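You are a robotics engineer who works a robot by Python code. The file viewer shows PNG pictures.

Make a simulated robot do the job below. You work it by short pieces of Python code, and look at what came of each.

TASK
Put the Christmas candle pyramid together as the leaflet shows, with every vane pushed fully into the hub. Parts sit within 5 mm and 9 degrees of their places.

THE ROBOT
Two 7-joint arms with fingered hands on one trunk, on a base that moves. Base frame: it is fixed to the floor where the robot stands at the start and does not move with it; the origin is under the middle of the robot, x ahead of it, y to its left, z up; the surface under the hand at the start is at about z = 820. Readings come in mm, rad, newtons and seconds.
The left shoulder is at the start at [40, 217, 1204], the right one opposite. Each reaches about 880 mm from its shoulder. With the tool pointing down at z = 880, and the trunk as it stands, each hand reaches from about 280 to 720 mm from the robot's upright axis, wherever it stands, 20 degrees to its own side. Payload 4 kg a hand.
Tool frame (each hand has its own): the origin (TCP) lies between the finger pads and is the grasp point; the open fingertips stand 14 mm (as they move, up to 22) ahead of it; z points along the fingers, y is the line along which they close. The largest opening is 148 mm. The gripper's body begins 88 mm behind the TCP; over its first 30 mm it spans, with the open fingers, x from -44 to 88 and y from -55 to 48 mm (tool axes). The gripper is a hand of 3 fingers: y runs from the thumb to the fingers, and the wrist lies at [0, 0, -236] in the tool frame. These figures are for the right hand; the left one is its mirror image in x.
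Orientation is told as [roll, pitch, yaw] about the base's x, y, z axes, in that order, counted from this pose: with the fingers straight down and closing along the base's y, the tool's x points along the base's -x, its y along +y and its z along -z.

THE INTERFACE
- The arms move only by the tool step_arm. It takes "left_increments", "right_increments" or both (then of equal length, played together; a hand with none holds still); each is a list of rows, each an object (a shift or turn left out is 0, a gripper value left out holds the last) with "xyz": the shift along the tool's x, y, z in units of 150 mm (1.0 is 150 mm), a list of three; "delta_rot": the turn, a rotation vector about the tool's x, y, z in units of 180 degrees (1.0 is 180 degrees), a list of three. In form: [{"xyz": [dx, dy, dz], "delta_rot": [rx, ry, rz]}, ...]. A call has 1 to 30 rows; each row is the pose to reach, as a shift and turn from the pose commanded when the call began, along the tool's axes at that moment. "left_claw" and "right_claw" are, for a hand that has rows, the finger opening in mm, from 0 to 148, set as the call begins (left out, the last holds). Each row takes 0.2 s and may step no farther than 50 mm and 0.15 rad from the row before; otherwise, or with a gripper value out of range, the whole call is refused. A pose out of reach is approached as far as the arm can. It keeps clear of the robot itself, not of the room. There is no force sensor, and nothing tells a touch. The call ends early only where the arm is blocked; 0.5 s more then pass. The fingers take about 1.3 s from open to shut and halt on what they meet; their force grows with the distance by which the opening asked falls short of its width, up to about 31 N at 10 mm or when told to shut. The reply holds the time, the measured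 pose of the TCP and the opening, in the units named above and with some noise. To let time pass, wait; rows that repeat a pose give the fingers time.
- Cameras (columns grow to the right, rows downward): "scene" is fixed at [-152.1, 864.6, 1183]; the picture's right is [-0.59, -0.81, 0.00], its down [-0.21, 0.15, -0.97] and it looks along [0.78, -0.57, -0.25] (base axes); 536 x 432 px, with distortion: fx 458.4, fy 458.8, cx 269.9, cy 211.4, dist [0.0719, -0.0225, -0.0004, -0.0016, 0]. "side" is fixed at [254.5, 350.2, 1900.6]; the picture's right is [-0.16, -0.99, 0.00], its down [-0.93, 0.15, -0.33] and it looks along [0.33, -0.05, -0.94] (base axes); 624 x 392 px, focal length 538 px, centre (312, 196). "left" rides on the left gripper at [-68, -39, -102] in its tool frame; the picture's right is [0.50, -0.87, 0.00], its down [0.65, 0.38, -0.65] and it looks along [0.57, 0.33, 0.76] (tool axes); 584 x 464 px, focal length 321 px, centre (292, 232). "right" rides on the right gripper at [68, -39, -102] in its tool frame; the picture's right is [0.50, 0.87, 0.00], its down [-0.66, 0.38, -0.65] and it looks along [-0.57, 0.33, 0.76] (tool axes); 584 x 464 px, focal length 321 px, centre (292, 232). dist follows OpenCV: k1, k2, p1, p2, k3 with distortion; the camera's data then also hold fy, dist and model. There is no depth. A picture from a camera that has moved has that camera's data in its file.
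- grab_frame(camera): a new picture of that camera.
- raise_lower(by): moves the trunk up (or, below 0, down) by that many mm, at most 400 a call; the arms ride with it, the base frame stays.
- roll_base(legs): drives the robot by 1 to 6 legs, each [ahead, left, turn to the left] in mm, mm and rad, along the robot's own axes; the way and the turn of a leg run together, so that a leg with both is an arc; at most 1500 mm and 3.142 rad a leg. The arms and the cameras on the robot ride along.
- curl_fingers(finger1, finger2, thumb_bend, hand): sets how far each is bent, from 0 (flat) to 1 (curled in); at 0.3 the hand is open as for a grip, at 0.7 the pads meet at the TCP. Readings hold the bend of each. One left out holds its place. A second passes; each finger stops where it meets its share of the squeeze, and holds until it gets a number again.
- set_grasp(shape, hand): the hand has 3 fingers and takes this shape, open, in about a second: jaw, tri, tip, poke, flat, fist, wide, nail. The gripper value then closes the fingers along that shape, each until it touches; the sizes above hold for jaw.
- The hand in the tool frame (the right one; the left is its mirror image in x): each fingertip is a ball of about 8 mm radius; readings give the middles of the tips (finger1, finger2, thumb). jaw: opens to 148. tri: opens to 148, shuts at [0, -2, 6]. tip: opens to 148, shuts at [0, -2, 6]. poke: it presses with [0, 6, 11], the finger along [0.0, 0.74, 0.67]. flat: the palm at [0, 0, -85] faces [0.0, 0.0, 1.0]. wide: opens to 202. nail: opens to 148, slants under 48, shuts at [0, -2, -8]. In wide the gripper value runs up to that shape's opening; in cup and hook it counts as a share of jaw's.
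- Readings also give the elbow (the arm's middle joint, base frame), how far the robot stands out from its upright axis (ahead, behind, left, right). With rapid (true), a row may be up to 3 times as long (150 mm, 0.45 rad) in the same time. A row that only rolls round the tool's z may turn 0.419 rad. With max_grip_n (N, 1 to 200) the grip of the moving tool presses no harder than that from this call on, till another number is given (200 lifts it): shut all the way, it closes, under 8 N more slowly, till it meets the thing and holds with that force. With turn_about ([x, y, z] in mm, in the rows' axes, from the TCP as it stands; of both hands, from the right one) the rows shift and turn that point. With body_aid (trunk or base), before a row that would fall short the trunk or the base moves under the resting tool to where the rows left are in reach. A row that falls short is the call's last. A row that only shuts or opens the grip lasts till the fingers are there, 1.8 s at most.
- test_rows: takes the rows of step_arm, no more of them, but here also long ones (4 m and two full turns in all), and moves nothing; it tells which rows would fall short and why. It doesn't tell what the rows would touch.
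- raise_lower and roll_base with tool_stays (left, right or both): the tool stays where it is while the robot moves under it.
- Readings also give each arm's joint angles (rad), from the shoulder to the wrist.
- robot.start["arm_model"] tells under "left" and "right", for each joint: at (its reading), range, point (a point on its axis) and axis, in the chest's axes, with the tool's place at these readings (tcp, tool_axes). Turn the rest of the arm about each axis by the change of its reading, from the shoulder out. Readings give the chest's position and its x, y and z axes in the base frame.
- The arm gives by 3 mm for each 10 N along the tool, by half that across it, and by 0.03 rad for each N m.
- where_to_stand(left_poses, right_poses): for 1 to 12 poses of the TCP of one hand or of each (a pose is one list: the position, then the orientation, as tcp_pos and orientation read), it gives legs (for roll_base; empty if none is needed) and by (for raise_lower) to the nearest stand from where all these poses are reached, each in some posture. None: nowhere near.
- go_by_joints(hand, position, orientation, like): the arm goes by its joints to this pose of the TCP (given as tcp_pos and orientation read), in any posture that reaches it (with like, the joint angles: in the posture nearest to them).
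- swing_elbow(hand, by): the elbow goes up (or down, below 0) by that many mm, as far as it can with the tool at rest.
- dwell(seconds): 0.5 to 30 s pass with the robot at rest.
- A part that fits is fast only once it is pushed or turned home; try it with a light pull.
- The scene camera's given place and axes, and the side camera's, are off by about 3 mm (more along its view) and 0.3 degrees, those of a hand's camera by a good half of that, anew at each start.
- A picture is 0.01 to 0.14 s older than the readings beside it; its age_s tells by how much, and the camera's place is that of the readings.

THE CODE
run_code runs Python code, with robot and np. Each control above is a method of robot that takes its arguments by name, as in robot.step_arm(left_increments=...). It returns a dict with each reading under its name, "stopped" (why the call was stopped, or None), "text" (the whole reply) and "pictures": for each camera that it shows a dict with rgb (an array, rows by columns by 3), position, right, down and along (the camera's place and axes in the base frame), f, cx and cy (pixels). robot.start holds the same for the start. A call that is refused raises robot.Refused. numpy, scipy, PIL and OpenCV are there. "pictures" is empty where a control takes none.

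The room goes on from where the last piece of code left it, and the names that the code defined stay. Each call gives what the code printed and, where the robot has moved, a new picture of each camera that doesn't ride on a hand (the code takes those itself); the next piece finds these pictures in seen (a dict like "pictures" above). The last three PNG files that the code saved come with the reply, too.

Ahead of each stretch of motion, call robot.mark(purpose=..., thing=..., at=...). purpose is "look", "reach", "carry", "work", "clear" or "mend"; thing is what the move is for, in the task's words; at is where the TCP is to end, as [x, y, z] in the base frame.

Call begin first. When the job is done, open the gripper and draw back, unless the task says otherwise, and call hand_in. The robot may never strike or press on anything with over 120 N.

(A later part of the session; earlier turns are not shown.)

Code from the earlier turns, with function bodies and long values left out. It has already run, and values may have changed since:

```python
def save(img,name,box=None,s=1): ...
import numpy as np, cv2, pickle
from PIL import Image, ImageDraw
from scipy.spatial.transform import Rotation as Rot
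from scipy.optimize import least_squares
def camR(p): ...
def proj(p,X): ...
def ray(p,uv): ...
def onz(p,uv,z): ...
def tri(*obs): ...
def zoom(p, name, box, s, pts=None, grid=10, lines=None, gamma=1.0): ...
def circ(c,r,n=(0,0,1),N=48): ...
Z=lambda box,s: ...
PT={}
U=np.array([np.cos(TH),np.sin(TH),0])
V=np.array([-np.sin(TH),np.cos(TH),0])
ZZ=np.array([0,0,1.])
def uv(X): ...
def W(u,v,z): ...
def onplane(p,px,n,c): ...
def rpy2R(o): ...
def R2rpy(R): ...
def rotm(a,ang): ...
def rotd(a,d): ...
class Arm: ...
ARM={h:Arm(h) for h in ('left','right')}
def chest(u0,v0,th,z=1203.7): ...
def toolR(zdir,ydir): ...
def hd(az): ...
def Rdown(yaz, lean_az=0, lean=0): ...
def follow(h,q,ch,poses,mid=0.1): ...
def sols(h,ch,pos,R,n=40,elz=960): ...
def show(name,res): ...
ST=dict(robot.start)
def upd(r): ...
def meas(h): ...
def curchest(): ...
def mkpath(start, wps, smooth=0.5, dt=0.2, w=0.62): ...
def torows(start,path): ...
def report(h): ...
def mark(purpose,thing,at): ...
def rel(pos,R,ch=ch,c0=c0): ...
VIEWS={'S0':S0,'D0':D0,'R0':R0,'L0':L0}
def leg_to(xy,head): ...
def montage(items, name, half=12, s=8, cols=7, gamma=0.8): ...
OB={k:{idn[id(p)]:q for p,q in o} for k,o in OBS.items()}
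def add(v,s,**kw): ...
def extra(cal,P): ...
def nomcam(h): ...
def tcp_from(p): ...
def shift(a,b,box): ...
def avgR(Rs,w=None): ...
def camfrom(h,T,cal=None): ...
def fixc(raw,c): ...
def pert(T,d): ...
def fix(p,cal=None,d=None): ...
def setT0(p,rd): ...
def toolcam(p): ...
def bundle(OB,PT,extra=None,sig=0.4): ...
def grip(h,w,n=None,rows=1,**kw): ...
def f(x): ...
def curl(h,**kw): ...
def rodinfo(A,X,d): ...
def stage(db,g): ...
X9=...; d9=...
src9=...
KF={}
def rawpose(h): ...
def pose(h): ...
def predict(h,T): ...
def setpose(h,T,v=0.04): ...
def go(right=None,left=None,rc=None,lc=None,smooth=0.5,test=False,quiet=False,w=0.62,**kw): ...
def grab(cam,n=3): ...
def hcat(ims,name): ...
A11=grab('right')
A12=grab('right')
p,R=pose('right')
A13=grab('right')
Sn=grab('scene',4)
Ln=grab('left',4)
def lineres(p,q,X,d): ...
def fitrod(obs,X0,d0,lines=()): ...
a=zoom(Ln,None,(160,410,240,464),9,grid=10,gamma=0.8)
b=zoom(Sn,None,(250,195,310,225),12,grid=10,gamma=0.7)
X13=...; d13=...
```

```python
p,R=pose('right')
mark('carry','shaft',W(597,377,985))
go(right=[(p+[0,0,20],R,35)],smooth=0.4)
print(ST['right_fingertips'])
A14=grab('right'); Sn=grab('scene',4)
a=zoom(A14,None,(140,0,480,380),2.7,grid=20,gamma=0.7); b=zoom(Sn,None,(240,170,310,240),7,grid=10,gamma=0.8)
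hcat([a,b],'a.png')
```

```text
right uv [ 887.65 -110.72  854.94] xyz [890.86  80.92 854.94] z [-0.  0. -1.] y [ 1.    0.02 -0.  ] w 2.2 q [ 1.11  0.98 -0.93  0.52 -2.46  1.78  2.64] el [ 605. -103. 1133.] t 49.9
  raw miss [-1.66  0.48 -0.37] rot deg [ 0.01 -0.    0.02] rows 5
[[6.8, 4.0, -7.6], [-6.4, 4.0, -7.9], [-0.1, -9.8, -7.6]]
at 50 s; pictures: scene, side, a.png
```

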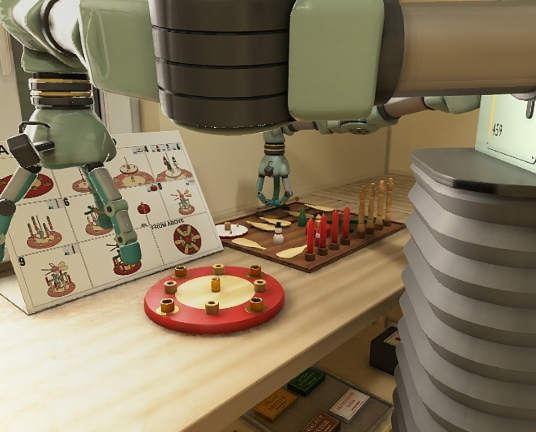

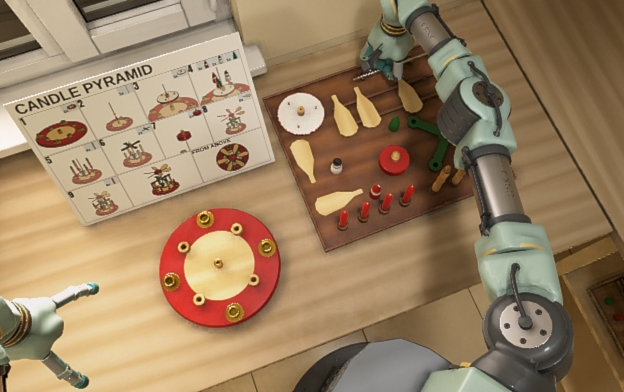

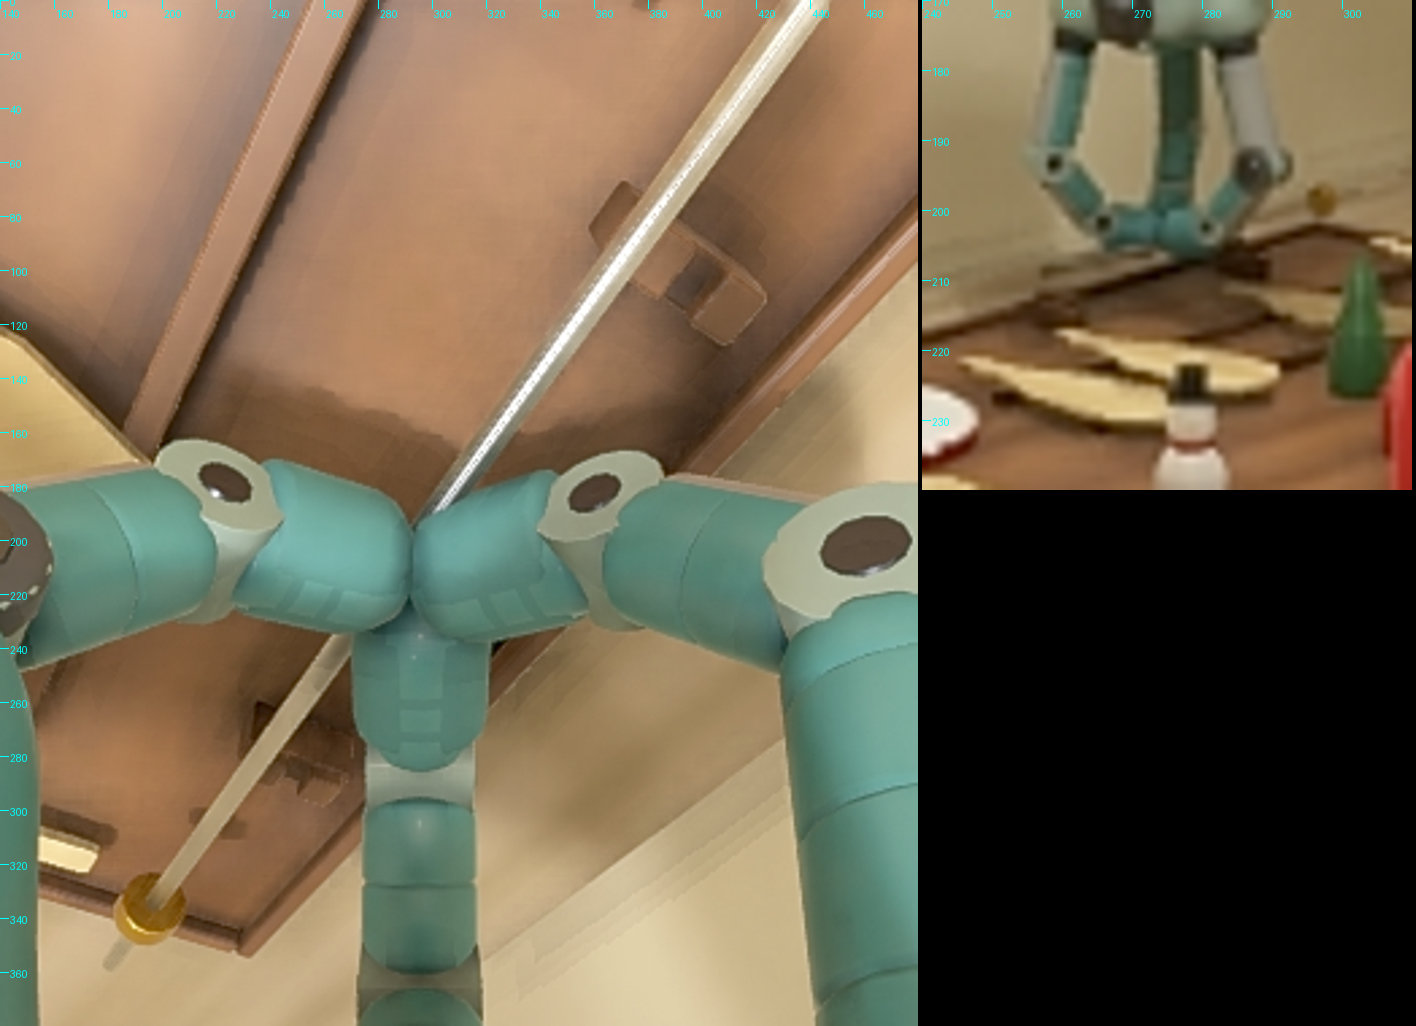

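```python
src10=r'''
OBST={'p1':(588.3,-95.3,10,954),'p2':(587.8,-142.5,10,954),'p3':(588,-189.3,10,954),'p4':(588.3,-236.8,10,954),
'k1':(587,115,8,924),'k2':(587,68.2,8,924),'k3':(587.3,20.7,8,924),'k4':(587.3,-26.8,8,924),
'tree':(755.4,-75.8,12,881),'snow':(707,79.7,13,878),'santa':(625,25,12,882),'hub':(676.5,-39.8,31,881),'base':(597.2,376.9,120,862),'tt':(857,102.8,52,853),'cross':(693.5,-176.2,90,853)}
def segpts(a,b,r,step=12):
    n=int(np.linalg.norm(np.array(b)-a)/step)+2; return [(*(np.array(a)+(np.array(b)-a)*t),r) for t in np.linspace(0,1,n)]
def finger_chain(R,shape='jaw'):
    # (radius,z) of base, middle joint, last joint, tip for a tip at radius R
    if shape=='nail' and R<32: return [(35,-90),(R+44,-42),(R+22,-16.5),(R,-9)]
    t=(R-8)/74; f=lambda a,b:a+(b-a)*t; bz=4*t*(1-t)
    return [(35,-90),(f(39,67),f(-40,-47)+2*bz),(f(25.6,78.5),f(-11,-17.5)+5*bz),(R,6+7*bz)]
def handpts(h,R=82,shape='jaw',fingers=True):
    S=[]; m=-1 if h=='left' else 1
    if fingers:
        for az,Rr in zip((30,150,270),np.broadcast_to(R,3)):
            e=np.array([m*np.cos(np.radians(az)),np.sin(np.radians(az)),0]); c=[e*r+[0,0,z] for r,z in finger_chain(Rr,shape)]
            for a,b,r in zip(c[:-1],c[1:],(11,10,9)): S+=segpts(a,b,r,7)
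    for a in range(0,360,30): S.append((34*np.cos(np.radians(a)),34*np.sin(np.radians(a)),-101,16))
    S+=[(0,0,-105,20),(0,0,-130,40),(0,0,-165,34),(0,0,-200,48),(0,0,-236,62),(m*72,-42,-110,18),(m*55,-32,-125,12)]
    return np.array(S)
def clear(P,skip=()):
    # P: n x 4 (x,y,z,r) in the base frame
    u=P[:,:3]@U; v=P[:,:3]@V; z=P[:,2]; r=P[:,3]; out={}
    for k,(a,b,rr,zt) in OBST.items():
        if k in skip: continue
        dh=np.maximum(np.hypot(u-a,v-b)-rr,0); dz=np.maximum(z-zt,0); out[k]=(np.hypot(dh,dz)-r).min()
    out['wall']=(990-u-r).min(); m=u>360
    if m.any() and 'table' not in skip: out['table']=(z-826-r)[m].min()
    a=np.array([779,822.]); b=np.array([922,1092.]); d=(b-a)/np.linalg.norm(b-a); q=np.c_[u,z]-a; t=np.clip(q@d,0,np.linalg.norm(b-a))
    dp=np.linalg.norm(q-np.outer(t,d),axis=1); dp[(q@np.array([d[1],-d[0]])>0)&(z<1092)]=0; dv=np.maximum(np.maximum(194-v,v-620),0); out['leaflet']=(np.hypot(dp,dv)-r).min()
    return out
def check(h,wps,R=82,shape='jaw',held=None,skip=(),heldskip=(),show=False,start=None,q=None,top=4):
    path=mkpath(start or pose(h),wps); H=handpts(h,R,shape); q=np.array(ST[h+'_joint angles']) if q is None else q; a=ARM[h]; c,Rc=curchest(); best={}
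    for i,(p,Rm) in enumerate(path):
        q,e=a.ik(q,Rc.T@(p-c),Rc.T@Rm,mid=0.02); P=a.fk(q)[2]@Rc.T+c
        sets={'hand':(np.c_[H[:,:3]@Rm.T+p,H[:,3]],skip),'arm':(np.array(segpts(P[3],P[5],52,30)+segpts(P[1],P[3],55,40)+[(*P[3],72)]),())}
        if held is not None: hh=np.array(held); sets['held']=(np.c_[hh[:,:3]@Rm.T+p,hh[:,3]],tuple(skip)+tuple(heldskip))
        for nm,(S,sk) in sets.items():
            for k,dd in clear(S,sk).items():
                if dd<best.get((nm,k),(1e9,))[0]: best[(nm,k)]=(dd,i)
        if show and (i%4==0 or i==len(path)-1): print(i,q,round(e,1),uv(P[3]).round())
    print('clear:',[(k,round(v[0]),v[1]) for k,v in sorted(best.items(),key=lambda x:x[1][0])[:top]],'q',q,'err',round(e,1))
    return q
'''
open('lib10.py','w').write(src10); exec(src10)
X14,d14=fitrod([(A14,187,(195.6,336.2),1),(A14,215,(180,357),1),(Sn,0,(257,208.7),.9),(Sn,187,(297,198.4),.7)],X13,d13,[(A14,(440,0),1),(A14,(307,180),1)])
rodinfo(A14,X14,d14)
p,R=A14['T']; rod_top=R.T@(X14-p); rod_d=R.T@d14; rod_end=rod_top+215*rod_d
held=segpts(rod_top,rod_end,7)
BE=PT['bear'].copy()
for az in (100,110,120):
    Ri=toolR(hd(az),hd(az-90)); Pi=BE+[0,0,30]-Ri@rod_end
    wps=[(W(872,-98,925),R,120),(W(780,60,1030),rotd(hd((az-90)*.6),50)@Rdown((az-90)*.6),170),(Pi+W(25,-45,30),Ri,170),(Pi,Ri,90)]
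    print(az); check('right',wps+[(Pi-[0,0,50],Ri)],8,'nail',held,heldskip=('base','table'),show=(az==110)); go(right=wps+[(Pi-[0,0,50],Ri)],test=True)
```

```text
res [-0.79  0.23  0.23 -0.51 -0.58  0.2  -0.02  0.14 -0.59  1.19]
top [882.67 -32.24 858.94] end [ 886.78 -247.17  855.15]
tool [78.58 -3.16 -3.9 ] [-1.   -0.    0.02] alpha 0.9
[ 6.8  4.  -7.6] s 71.7 tip rel rod (y,z) 7.5 -4.9 8.9
[-6.4  4.  -7.9] s 84.9 tip rel rod (y,z) 7.5 -5.4 9.3
[-0.1 -9.8 -7.6] s 78.6 tip rel rod (y,z) -6.3 -5.0 8.1
100
clear: [(('arm', 'p1'), -20, 14), (('arm', 'table'), -17, 26), (('arm', 'k1'), -17, 26), (('arm', 'p2'), -8, 13)] q [ 0.35 -0.11  0.47  1.77 -2.5   2.06  2.91] err 0.0
27 rows: ok
110
0 [ 1.14  0.97 -0.99  0.5  -2.43  1.77  2.65] 0.0 [ 611. -103. 1134.]
4 [ 1.23  1.16 -1.11  0.89 -2.31  1.92  2.79] 0.0 [ 593. -159. 1168.]
8 [ 1.09  1.27 -0.92  1.12 -1.84  1.88  2.82] 0.0 [ 568. -199. 1169.]
12 [ 0.86  1.31 -0.77  1.34 -1.31  1.6   2.92] 0.0 [ 553. -215. 1154.]
16 [ 0.95  1.26 -1.06  1.6  -0.81  1.13  2.96] 0.0 [ 563. -200. 1146.]
20 [ 0.95  1.07 -1.18  1.71 -0.43  0.83  2.77] 0.0 [ 585. -143. 1105.]
24 [ 0.96  0.93 -1.34  1.67 -0.24  0.72  2.56] 0.0 [ 595.  -99. 1081.]
26 [ 0.94  0.9  -1.39  1.6  -0.19  0.75  2.44] 0.0 [ 593.  -91. 1071.]
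clear: [(('hand', 'table'), 34, 0), (('held', 'snow'), 38, 14), (('hand', 'wall'), 41, 0), (('arm', 'p1'), 45, 26)] q [ 0.94  0.9  -1.39  1.6  -0.19  0.75  2.44] err 0.0
27 rows: ok
120
clear: [(('arm', 'p1'), 28, 26), (('hand', 'table'), 34, 0), (('hand', 'wall'), 41, 0), (('held', 'snow'), 41, 14)] q [ 0.9   0.81 -1.23  1.42 -0.55  1.09  2.57] err 0.0
27 rows: ok
at 50 s; pictures: scene, side
```

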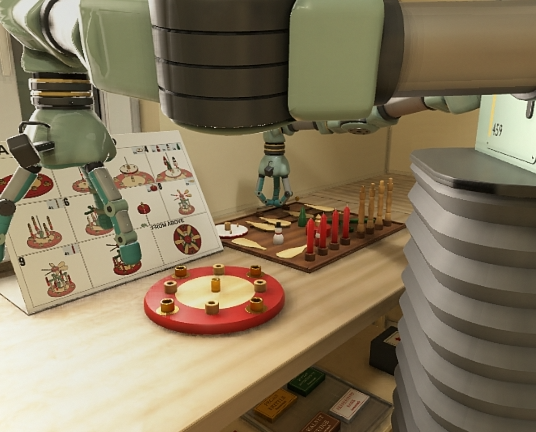

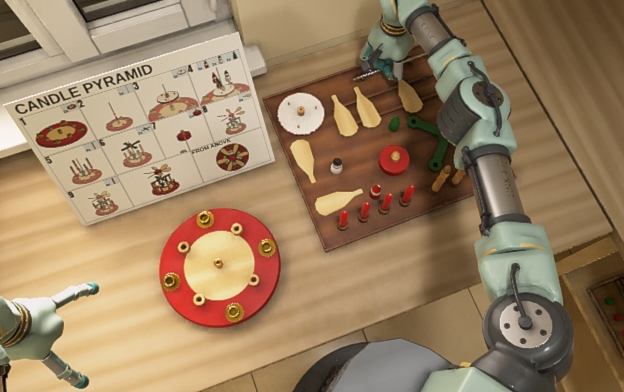

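```python
r=upd(robot.raise_lower(by=70)); KF.clear(); report('right'); report('left')
p,R=pose('right'); az=115
Ri=toolR(hd(az),hd(az-90)); Pi=BE+[0,0,30]-Ri@rod_end
wps=[(W(850,-60,965),rotd(hd(8),12)@Rdown(8),140),(W(770,90,1045),rotd(hd(25),52)@Rdown(25),170),(Pi+W(25,-45,30),Ri,170),(Pi,Ri,90)]
check('right',wps+[(Pi-[0,0,50],Ri)],8,'nail',held,heldskip=('base','table'),show=True); ok=go(right=wps+[(Pi-[0,0,50],Ri)],test=True)
if ok:
    go(right=wps[:2])
    A15=grab('right'); zoom(A15,'a.png',(0,0,584,464),2,grid=40)
```

```text
right uv [ 887.26 -110.35  926.02] xyz [890.4   81.2  926.02] z [-0.  0. -1.] y [ 1.    0.02 -0.  ] w 2.2 q [ 1.1   0.98 -0.89  0.52 -2.49  1.79  2.63] el [ 605. -106. 1201.] t 51.4
left uv [ 539.25  634.67 1079.9 ] xyz [ 391.66  734.98 1079.9 ] z [-0.   -0.01 -1.  ] y [-0.34 -0.94  0.01] w 147.9 q [ 1.52  0.34 -1.34  1.14 -2.46  2.17  0.64] el [ 258.  650. 1273.] t 51.4
0 [ 1.13  0.97 -0.95  0.5  -2.44  1.78  2.63] 0.0 [ 608. -103. 1201.]
4 [ 1.02  1.16 -0.91  0.94 -2.11  1.86  2.68] 0.0 [ 581. -167. 1211.]
8 [ 0.97  1.15 -0.84  1.   -1.74  1.95  2.53] 0.0 [ 580. -166. 1203.]
12 [ 0.77  1.09 -0.7   1.23 -1.36  1.72  2.69] 0.0 [ 570. -161. 1164.]
16 [ 0.63  0.94 -0.67  1.44 -1.05  1.35  2.82] 0.0 [ 559. -130. 1109.]
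20 [ 0.64  0.79 -0.82  1.48 -0.86  1.1   2.77] 0.0 [ 556.  -84. 1075.]
24 [ 0.65  0.71 -0.97  1.32 -0.75  1.11  2.55] 0.0 [ 552.  -57. 1060.]
clear: [(('arm', 'p1'), 42, 23), (('hand', 'wall'), 43, 0), (('arm', 'k2'), 47, 24), (('arm', 'k1'), 49, 24)] q [ 0.65  0.71 -0.97  1.32 -0.75  1.11  2.55] err 0.0
25 rows: ok
right uv [ 768.9    90.71 1045.35] xyz [ 731.93  252.43 1045.35] z [-0.33  0.72 -0.61] y [0.91 0.42 0.  ] w 2.2 q [ 0.83  1.09 -0.57  1.05 -1.78  2.05  2.49] el [ 571. -157. 1177.] t 54.9
  raw miss [-1.11  0.72  0.35] rot deg [ 0.1  -0.06 -0.09] rows 12
at 55 s; pictures: scene, side, a.png
```

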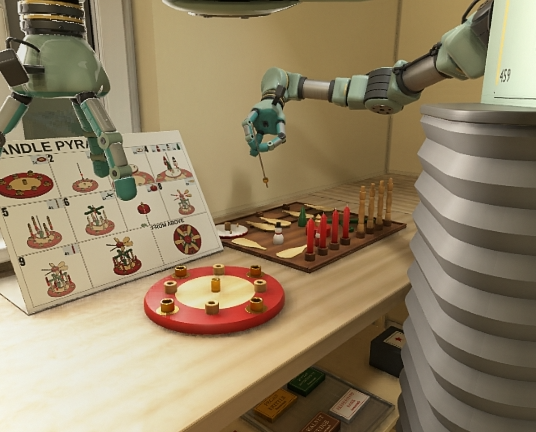

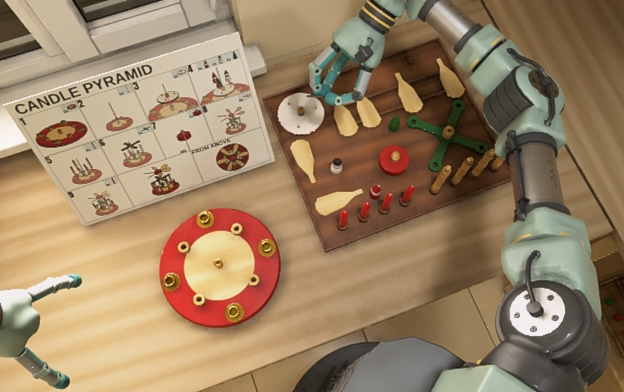

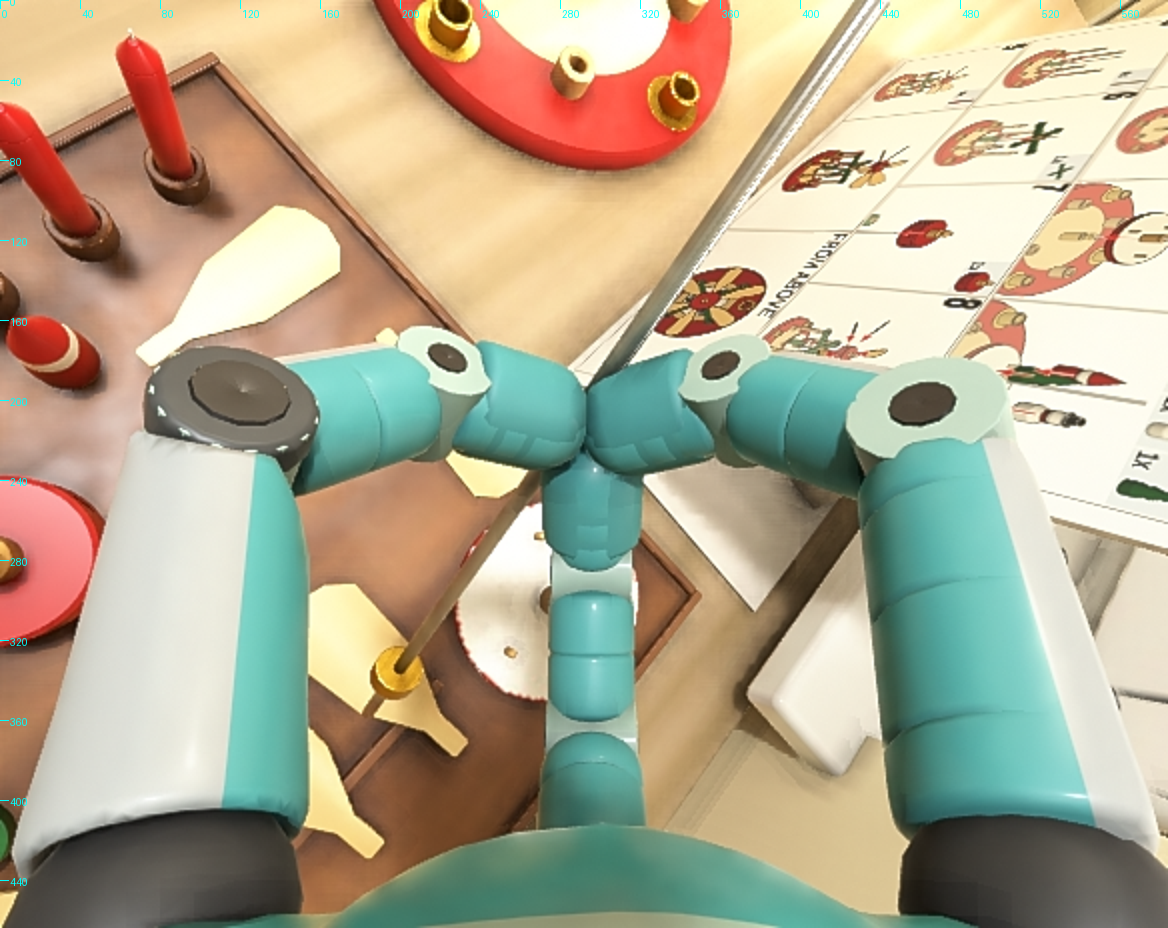

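```python
VIEWS['R5']=A15
# rectify the leaflet from the available views
a0=np.array([779,822.]); b0=np.array([922,1092.])
def leaf(p,v0,v1,t0,t1,s):
    vs=np.arange(v0,v1,-1/s); ts=np.arange(t1,t0,-1/s); Vv,Tt=np.meshgrid(vs,ts); dd=(b0-a0)/np.linalg.norm(b0-a0)
    X=np.outer((a0[0]+Tt*dd[0]).ravel(),U)+np.outer(Vv.ravel(),V)+np.outer((a0[1]+Tt*dd[1]).ravel(),ZZ)
    q=proj(p,X).reshape(*Vv.shape,2).astype(np.float32)-0.5
    return Image.fromarray(cv2.remap(p['rgb'],q[...,0],q[...,1],cv2.INTER_CUBIC))
hcat([leaf(A15,420,190,80,300,3.4),leaf(VIEWS['S0'],420,190,80,300,3.4)],'b.png')
wps=[(Pi+W(25,-45,35),Ri,170),(Pi+[0,0,5],Ri,90)]
check('right',wps+[(Pi-[0,0,50],Ri)],8,'nail',held,heldskip=('base','table'),show=True)
go(right=wps)
A16=grab('right'); zoom(A16,'a.png',(0,0,584,464),2,grid=40,pts=[PT[k] for k in('bear','sA','sB','sC','sD','cA','cB','cC','cD')])
```

```text
0 [ 0.84  1.08 -0.59  1.04 -1.76  2.04  2.5 ] 0.0 [ 577. -155. 1175.]
4 [ 0.62  0.97 -0.42  1.31 -1.48  1.74  2.79] 0.0 [ 559. -144. 1121.]
8 [ 0.51  0.76 -0.4   1.48 -1.27  1.42  2.93] 0.0 [ 537.  -96. 1057.]
12 [ 0.52  0.65 -0.56  1.46 -1.16  1.22  2.88] 0.0 [ 529.  -60. 1035.]
15 [ 0.52  0.61 -0.66  1.31 -1.08  1.24  2.69] 0.0 [ 525.  -47. 1026.]
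clear: [(('arm', 'p1'), 28, 13), (('arm', 'k2'), 29, 15), (('arm', 'k3'), 32, 15), (('arm', 'k1'), 35, 15)] q [ 0.52  0.61 -0.66  1.31 -1.08  1.24  2.69] err 0.0
right uv [ 600.56  379.66 1033.79] xyz [ 505.9   498.88 1033.79] z [-0.42  0.91 -0.  ] y [ 0.91  0.42 -0.  ] w 2.3 q [ 0.42  0.47 -0.25  1.49 -1.53  1.45  2.97] el [490. -20. 997.] t 58.7
  raw miss [-0.15  0.7   0.53] rot deg [-0.09  0.04 -0.19] rows 15
at 59 s; pictures: scene, side, b.png, a.png
```

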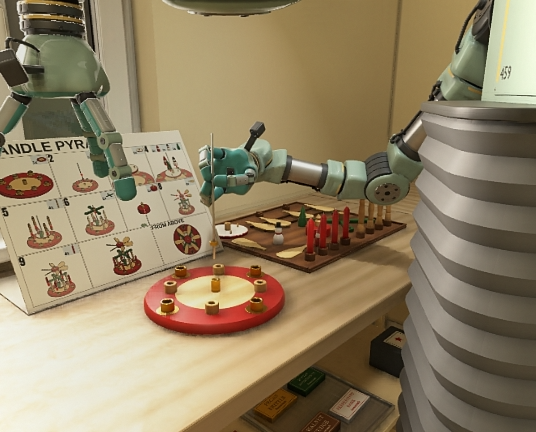

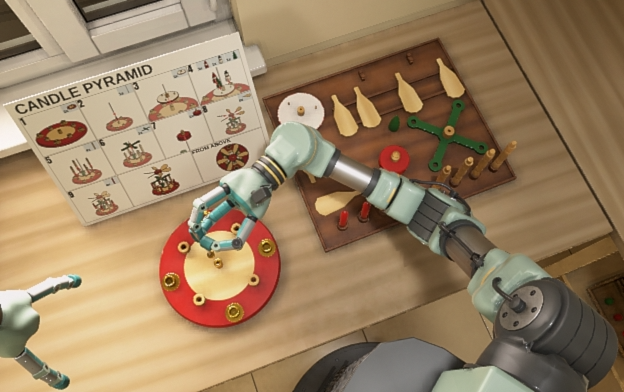

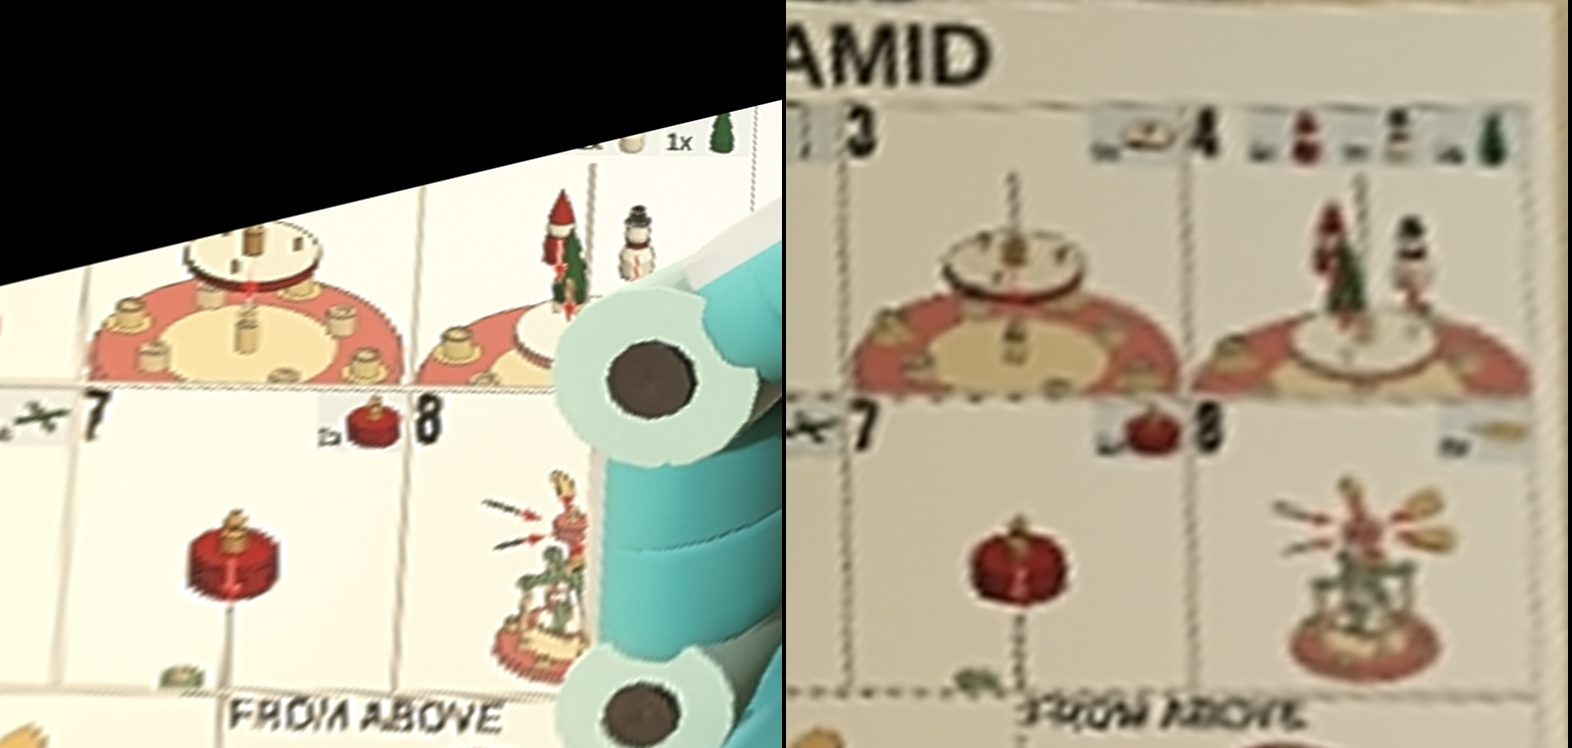

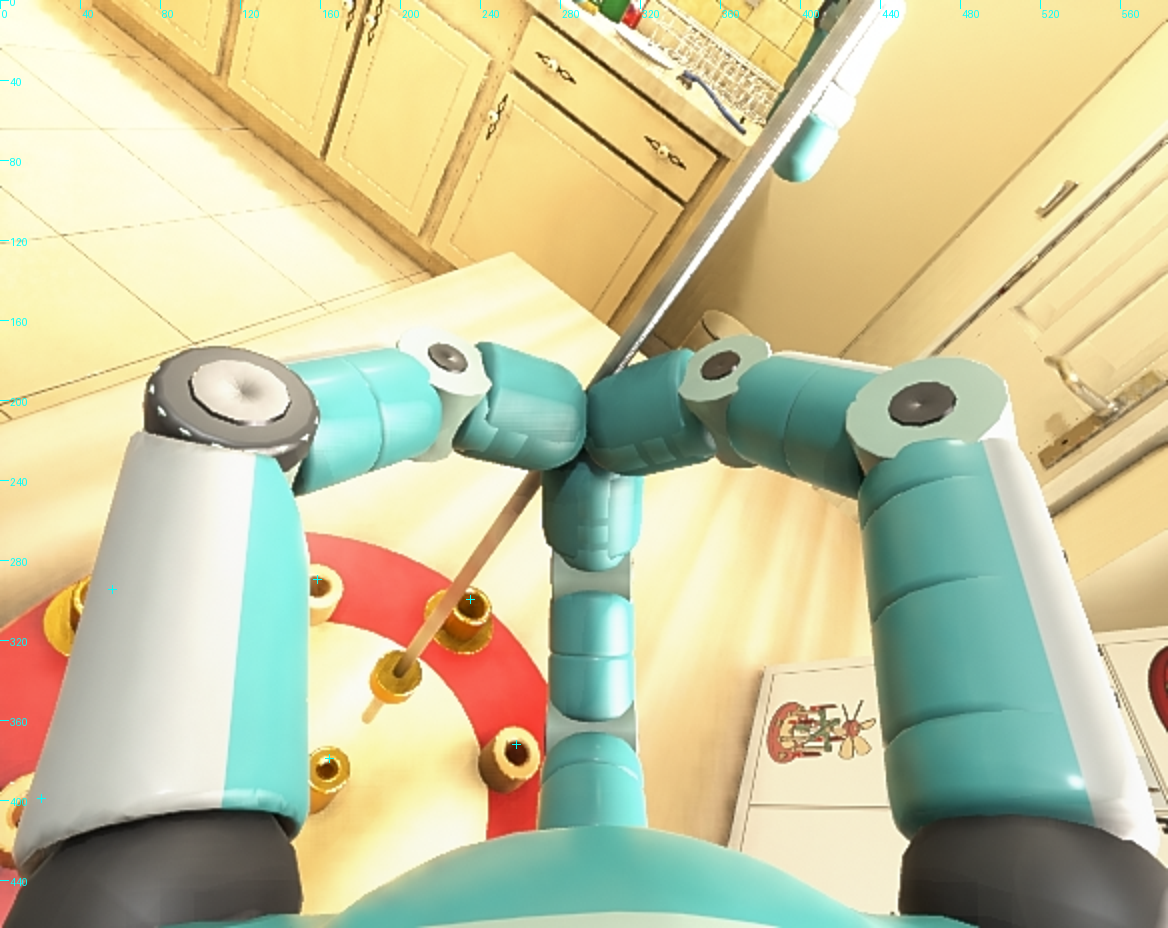

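```python
VIEWS['R6']=A16
r=upd(robot.swing_elbow(hand='right',by=110)); KF['right']['v']+=1; report('right')
A17=grab('right',4); Sn=grab('scene',6); Ln=grab('left',4); Dn=grab('side',6)
bn=['bear','sA','sB','sC','sD','cA','cB','cC','cD']
zoom(A17,'a.png',(130,260,290,430),7.5,grid=20,gamma=1.5,pts=[PT[k] for k in bn])
c=proj(Ln,BE)[0].round().astype(int)
a=zoom(Ln,None,(c[0]-85,c[1]-60,c[0]+85,c[1]+140),5,grid=20,pts=[PT[k] for k in bn]); b=zoom(Sn,None,(195,120,240,300),5.5,grid=10,pts=[PT[k] for k in bn]); hcat([a,b],'b.png')
its=[(k+' R5',A15,proj(A15,PT[k])[0]) for k in('sA','cA','cB','k1')]+[(k+' R6',A16,proj(A16,PT[k])[0]) for k in('bear','sC','sD','cD')]
montage(its,'c.png',half=20,s=8,cols=4,gamma=1.3)
```

```text
right uv [ 600.75  378.82 1033.56] xyz [ 506.27  498.1  1033.56] z [-0.42  0.91 -0.  ] y [ 0.91  0.42 -0.  ] w 2.3 q [ 0.78  0.83 -1.11  1.49 -0.57  0.96  2.61] el [ 572.  -79. 1107.] t 60.7
at 61 s; pictures: scene, side, a.png, b.png, c.png
```

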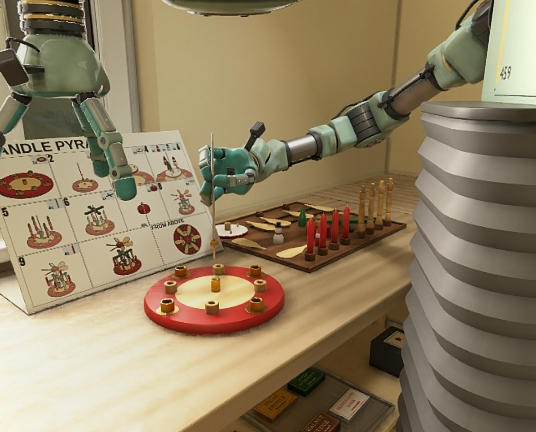

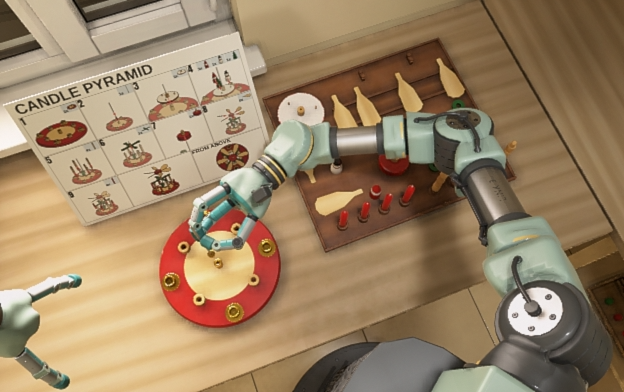

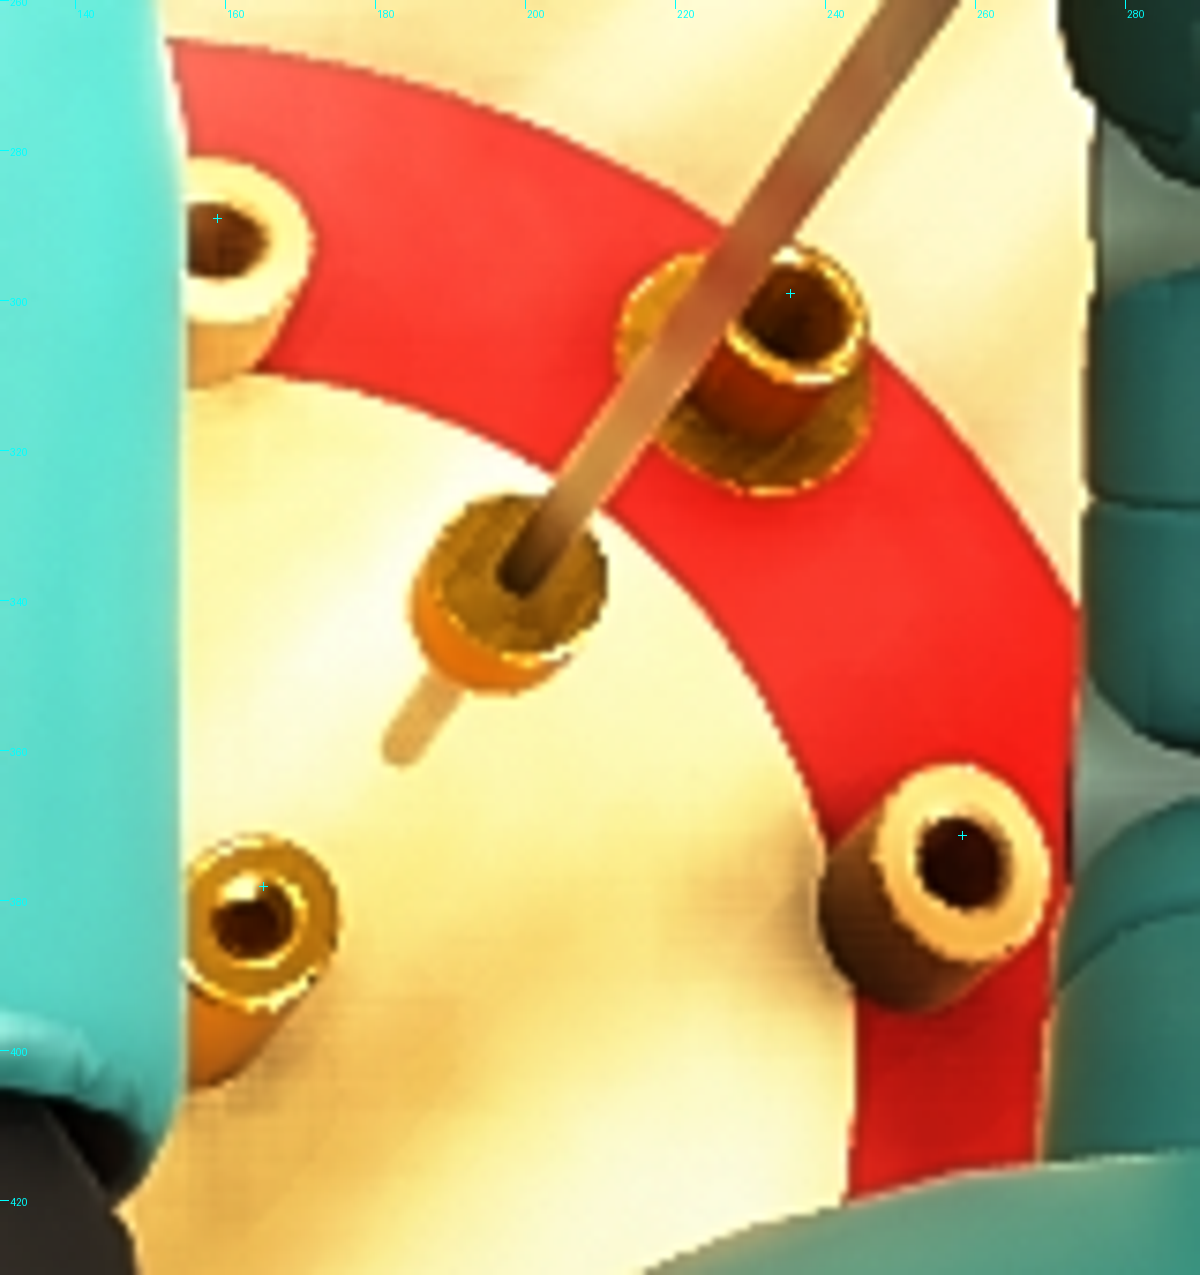

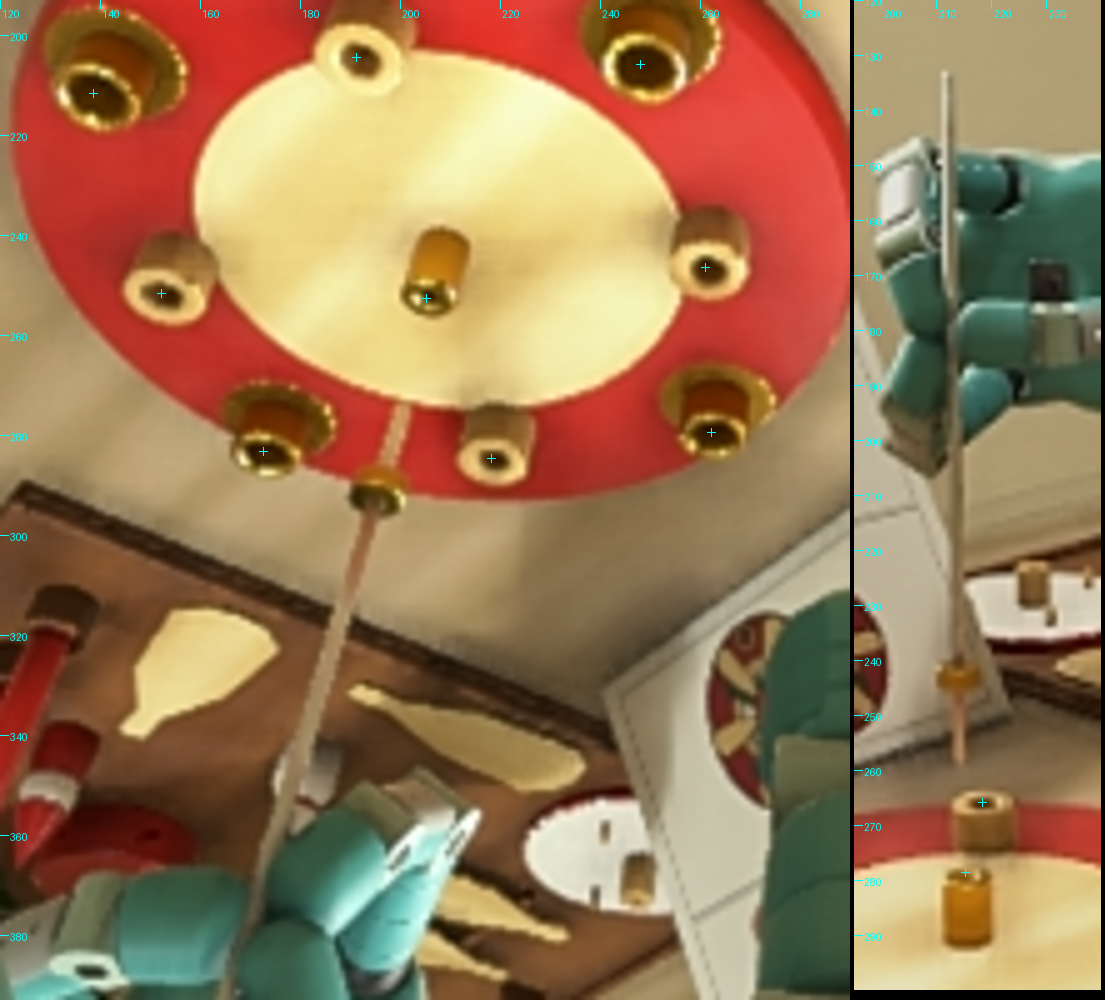

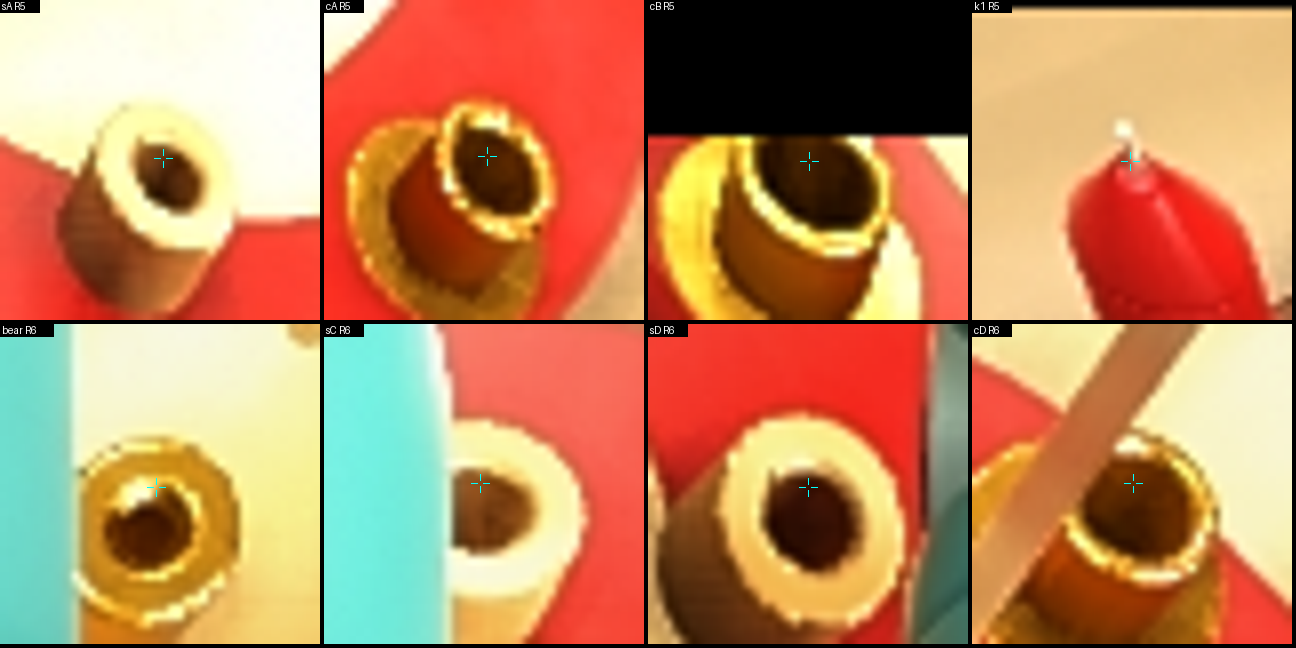

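```python
VIEWS['R7']=A17; VIEWS['L4']=Ln
def addoff(v,s=1,**kw):
    for k,o in kw.items(): OB.setdefault(k,{})[v]=tuple(proj(VIEWS[v],PT[k])[0]+np.array(o)/s)
for k,q in dict(bear=(164.7,382.4),sC=(158.7,292),sD=(258.4,375.2),cD=(236.3,301.7)).items(): OB[k]['R7']=q
addoff('R6',bear=(-0.1,4.9),sC=(.4,3.0),sD=(.75,4.0),cD=(1,3))
addoff('R5',sA=(.4,2.1),cA=(1.1,1.6),cB=(.6,2.4))
addoff('L4',5,sC=(2,3),sD=(5,1),sA=(3,2),sB=(4,2),cC=(5,3),cD=(5,3),cA=(3,4),cB=(4,3),bear=(3,-2))
bundle(OB,PT,extra)
for k in bn+['p1','k1','tt','cross','v5','shA']: print(k,uv(PT[k]))
```

```text
scene [ 3.87  2.2   5.07  1.57 -0.49  4.85] +- [1.47 1.72 1.84 1.71 1.41 1.87]
side [ 2.06 -0.34  0.72  0.7  -1.39 -1.04] +- [2.22 1.94 1.09 1.76 1.97 0.89]
left [ 0.11 -3.16  1.05  0.26 -3.8  -0.85] +- [0.42 0.5  0.46 1.3  1.59 1.25]
right [-1.18  1.02  1.16 -0.21 -0.09  0.76] +- [0.36 0.49 0.44 1.26 1.24 1.01]
{'tD': array([  9.67, -77.72, -17.66]), 'fD': array([ 71.8 ,  30.71, -17.1 ]), 'tP': array([  8.87, -66.56, -46.83]), 'fP': array([ 62.25,  25.44, -47.78]), 'k2': array([-59.1 ,  33.9 , -12.21]), 'k3': array([-49.74,  28.46, -42.13])}
S0 27 rms 0.24 None []
D0 35 rms 0.33 None [('santa', [1.1, -1.1])]
L2 9 rms 0.37 [-0.05  0.16 -0.25  0.38 -0.06 -0.13] []
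L3 9 rms 0.32 [ 0.54  0.27  0.16  0.07 -0.72  0.57] []
R7 4 rms 0.21 [ 0.1   0.09  0.05  0.09 -0.14  0.15] []
R6 4 rms 0.12 [-0.29  0.05 -0.01 -0.    0.17  0.2 ] []
L4 9 rms 0.24 [-0.33 -0.14 -0.07 -0.06  0.44 -0.5 ] []
R5 3 rms 0.22 [-0.13 -0.13 -0.04 -0.33  0.19  0.08] []
R0 25 rms 0.26 [-0.03  0.01 -0.13  0.41  0.53 -0.4 ] []
L1 12 rms 0.25 [ 0.4   0.18 -0.31 -0.14  0.11  0.44] []
R1 16 rms 0.17 [-0.28  0.4   0.25  0.54 -0.08  0.11] []
R2 13 rms 0.22 [ 0.28 -0.43  0.02 -0.43 -0.08  0.42] []
R3 2 rms 0.13 [-0.07 -0.4   0.42 -0.33 -0.05 -0.12] []
bear [598.59 375.92 860.08]
sA [652.52 319.67 853.28]
sB [542.36 321.99 853.29]
sC [544.66 432.16 853.31]
sD [654.84 429.84 853.27]
cA [698.45 373.8  852.79]
cB [596.45 276.04 852.77]
cC [498.75 378.02 852.82]
cD [600.7  475.81 852.79]
p1 [588.78 -95.85 953.27]
k1 [587.72 114.19 917.89]
tt [857.85 101.78 851.61]
cross [ 693.91 -176.93  852.01]
v5 [696.78 134.92 827.53]
shA [899.2  -21.3  838.85]
at 61 s; pictures: none, as the robot has not moved
```

```python
A17=VIEWS['R7']; Ln=VIEWS['L4']; Sn=fix(Sn); BE=PT['bear'].copy()
X17,d17=fitrod([(A17,184,(199.3,336.5),.4),(A17,213,(183,359.8),.6),(Ln,215,(200.4,273.4),.6),(Ln,187,(195.8,291.2),.4),(Sn,0,(211.7,132.9),.4),(Sn,187,(213.9,242.9),.4),(Sn,215,(214.1,259),.5)],BE+[0,0,250],-ZZ,[(A17,(252.7,260),.4),(Ln,(180,347),.4),(A17,(436,0),2)])
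rodinfo(A17,X17,d17); print(uv(d17))
setpose('right',A17['T'],0.06)
p,R=A17['T']; rod_top=R.T@(X17-p); rod_d=R.T@d17; rod_end=rod_top+215*rod_d
def align(a,b):
    c=np.cross(a,b); n=np.linalg.norm(c); return np.eye(3) if n<1e-9 else rotm(c,np.arctan2(n,a@b))
Ri=align(d17,-ZZ)@R; Pi=BE+[0,0,5]-Ri@rod_end
check('right',[(Pi-[0,0,25],Ri)],8,'nail')
go(right=[(Pi+[0,0,8],Ri,60),(Pi,Ri,25)],smooth=0.4)
A18=grab('right',3); Sn=grab('scene',4); Ln=grab('left',3)
p,R=A18['T']; rl=[p+R@rod_top,p+R@rod_end]
a=zoom(A18,None,(160,320,220,380),9,grid=10,gamma=1.5,pts=[BE,rl[1]]); c=proj(Ln,BE)[0].round().astype(int); b=zoom(Ln,None,(c[0]-20,c[1]-20,c[0]+20,c[1]+25),12,grid=10,pts=[BE,rl[1]]); cc=zoom(Sn,None,(200,255,230,295),13,grid=10,pts=[BE,rl[1]]); hcat([a,b,cc],'a.png')
```

```text
res [-0.9   1.26  0.96 -1.43  0.93  0.35  0.5  -1.69 -1.07 -1.91  0.22  0.11  0.45 -1.28  0.36  1.3  -0.42]
top [ 598.53  375.74 1112.77] end [599.71 375.91 897.78]
tool [79.16 -3.51 -1.94] [-1.    0.01 -0.  ] alpha -0.0
[ 6.8  4.  -7.6] s 72.4 tip rel rod (y,z) 7.1 -5.6 9.0
[-6.4  4.  -7.9] s 85.6 tip rel rod (y,z) 7.0 -5.9 9.1
[  0.1 -10.4  -9.1] s 79.0 tip rel rod (y,z) -7.4 -7.1 10.2
[ 0.01  0.   -1.  ]
clear: [(('arm', 'k1'), 56, 3), (('hand', 'base'), 58, 3), (('arm', 'k2'), 58, 3), (('hand', 'snow'), 60, 3)] q [ 0.77  0.75 -1.22  1.31 -0.49  1.06  2.4 ] err 0.0
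right uv [ 600.22  378.03 1000.9 ] xyz [ 505.91  497.22 1000.9 ] z [-0.42  0.91 -0.  ] y [ 0.91  0.42 -0.  ] w 2.3 q [ 0.73  0.79 -1.11  1.41 -0.58  1.02  2.52] el [ 565.  -71. 1092.] t 62.1
  raw miss [-0.59 -2.09 -0.01] rot deg [ 0.02 -0.3   0.11] rows 6
at 62 s; pictures: scene, side, a.png
```

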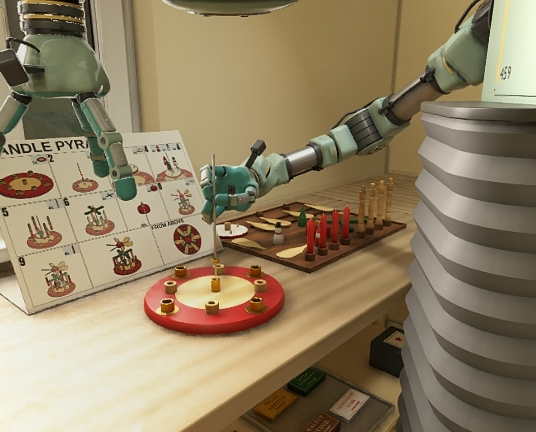

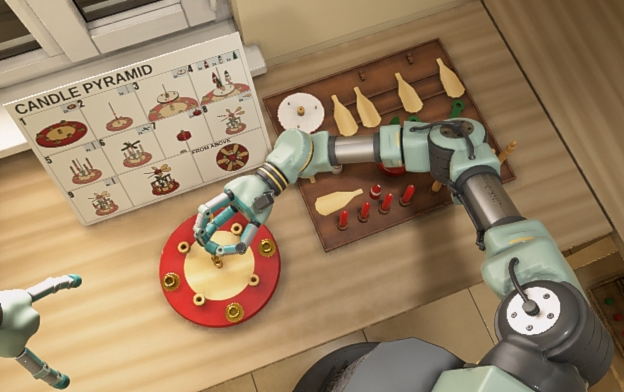

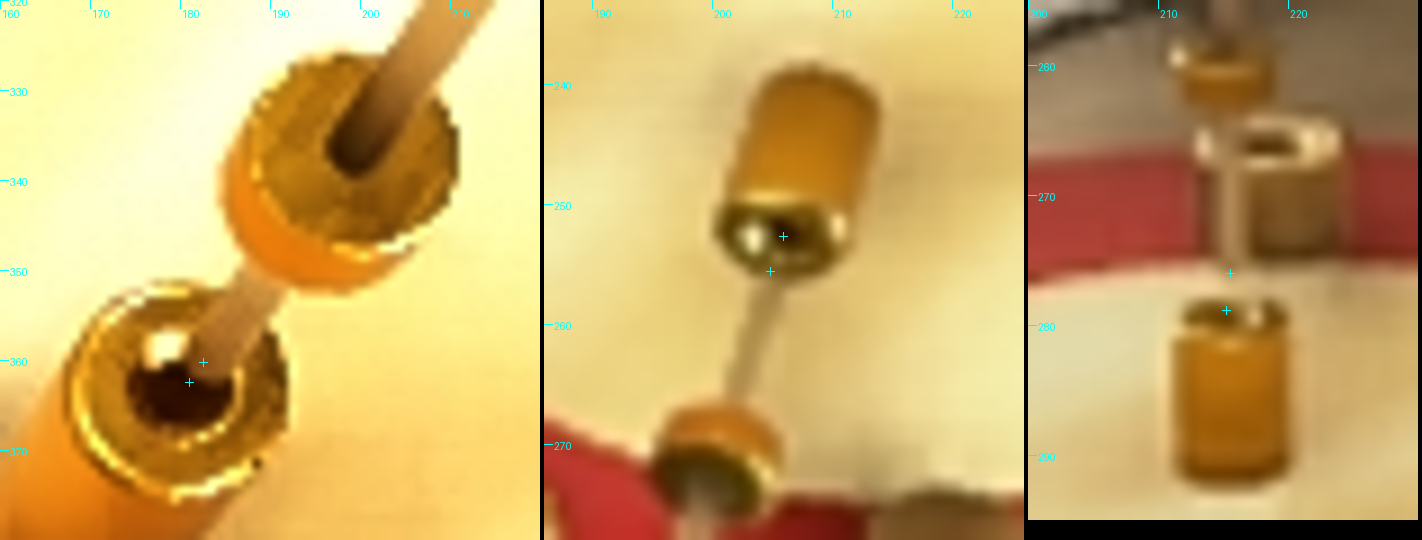

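```python
p,R=pose('right')
go(right=[(p+[0,0,-10],R,15),(p+[0,0,-24],R,20)],smooth=0.4)
def look3(name='a.png'):
    global A18,Sn,Ln
    A18=grab('right',3); Sn=grab('scene',4); Ln=grab('left',3)
    p,R=A18['T']; rl=[p+R@rod_top,p+R@rod_end]; cl=p+R@(rod_top+187*rod_d)
    a=zoom(A18,None,(160,310,230,380),8,grid=10,gamma=1.5,pts=[BE,cl]); c=proj(Ln,BE)[0].round().astype(int); b=zoom(Ln,None,(c[0]-20,c[1]-20,c[0]+20,c[1]+25),12,grid=10,pts=[BE,cl]); cc=zoom(Sn,None,(200,255,230,295),13,grid=10,pts=[BE,cl]); hcat([a,b,cc],name)
look3()
```

```text
right uv [600.48 378.47 976.64] xyz [506.07 497.71 976.64] z [-0.42  0.91  0.  ] y [ 0.91  0.42 -0.  ] w 2.3 q [ 0.71  0.75 -1.11  1.33 -0.59  1.08  2.46] el [ 560.  -62. 1081.] t 64.1
  raw miss [ 0.54  0.92 -0.54] rot deg [ 0.04 -0.03  0.06] rows 9
at 64 s; pictures: scene, side, a.png
```

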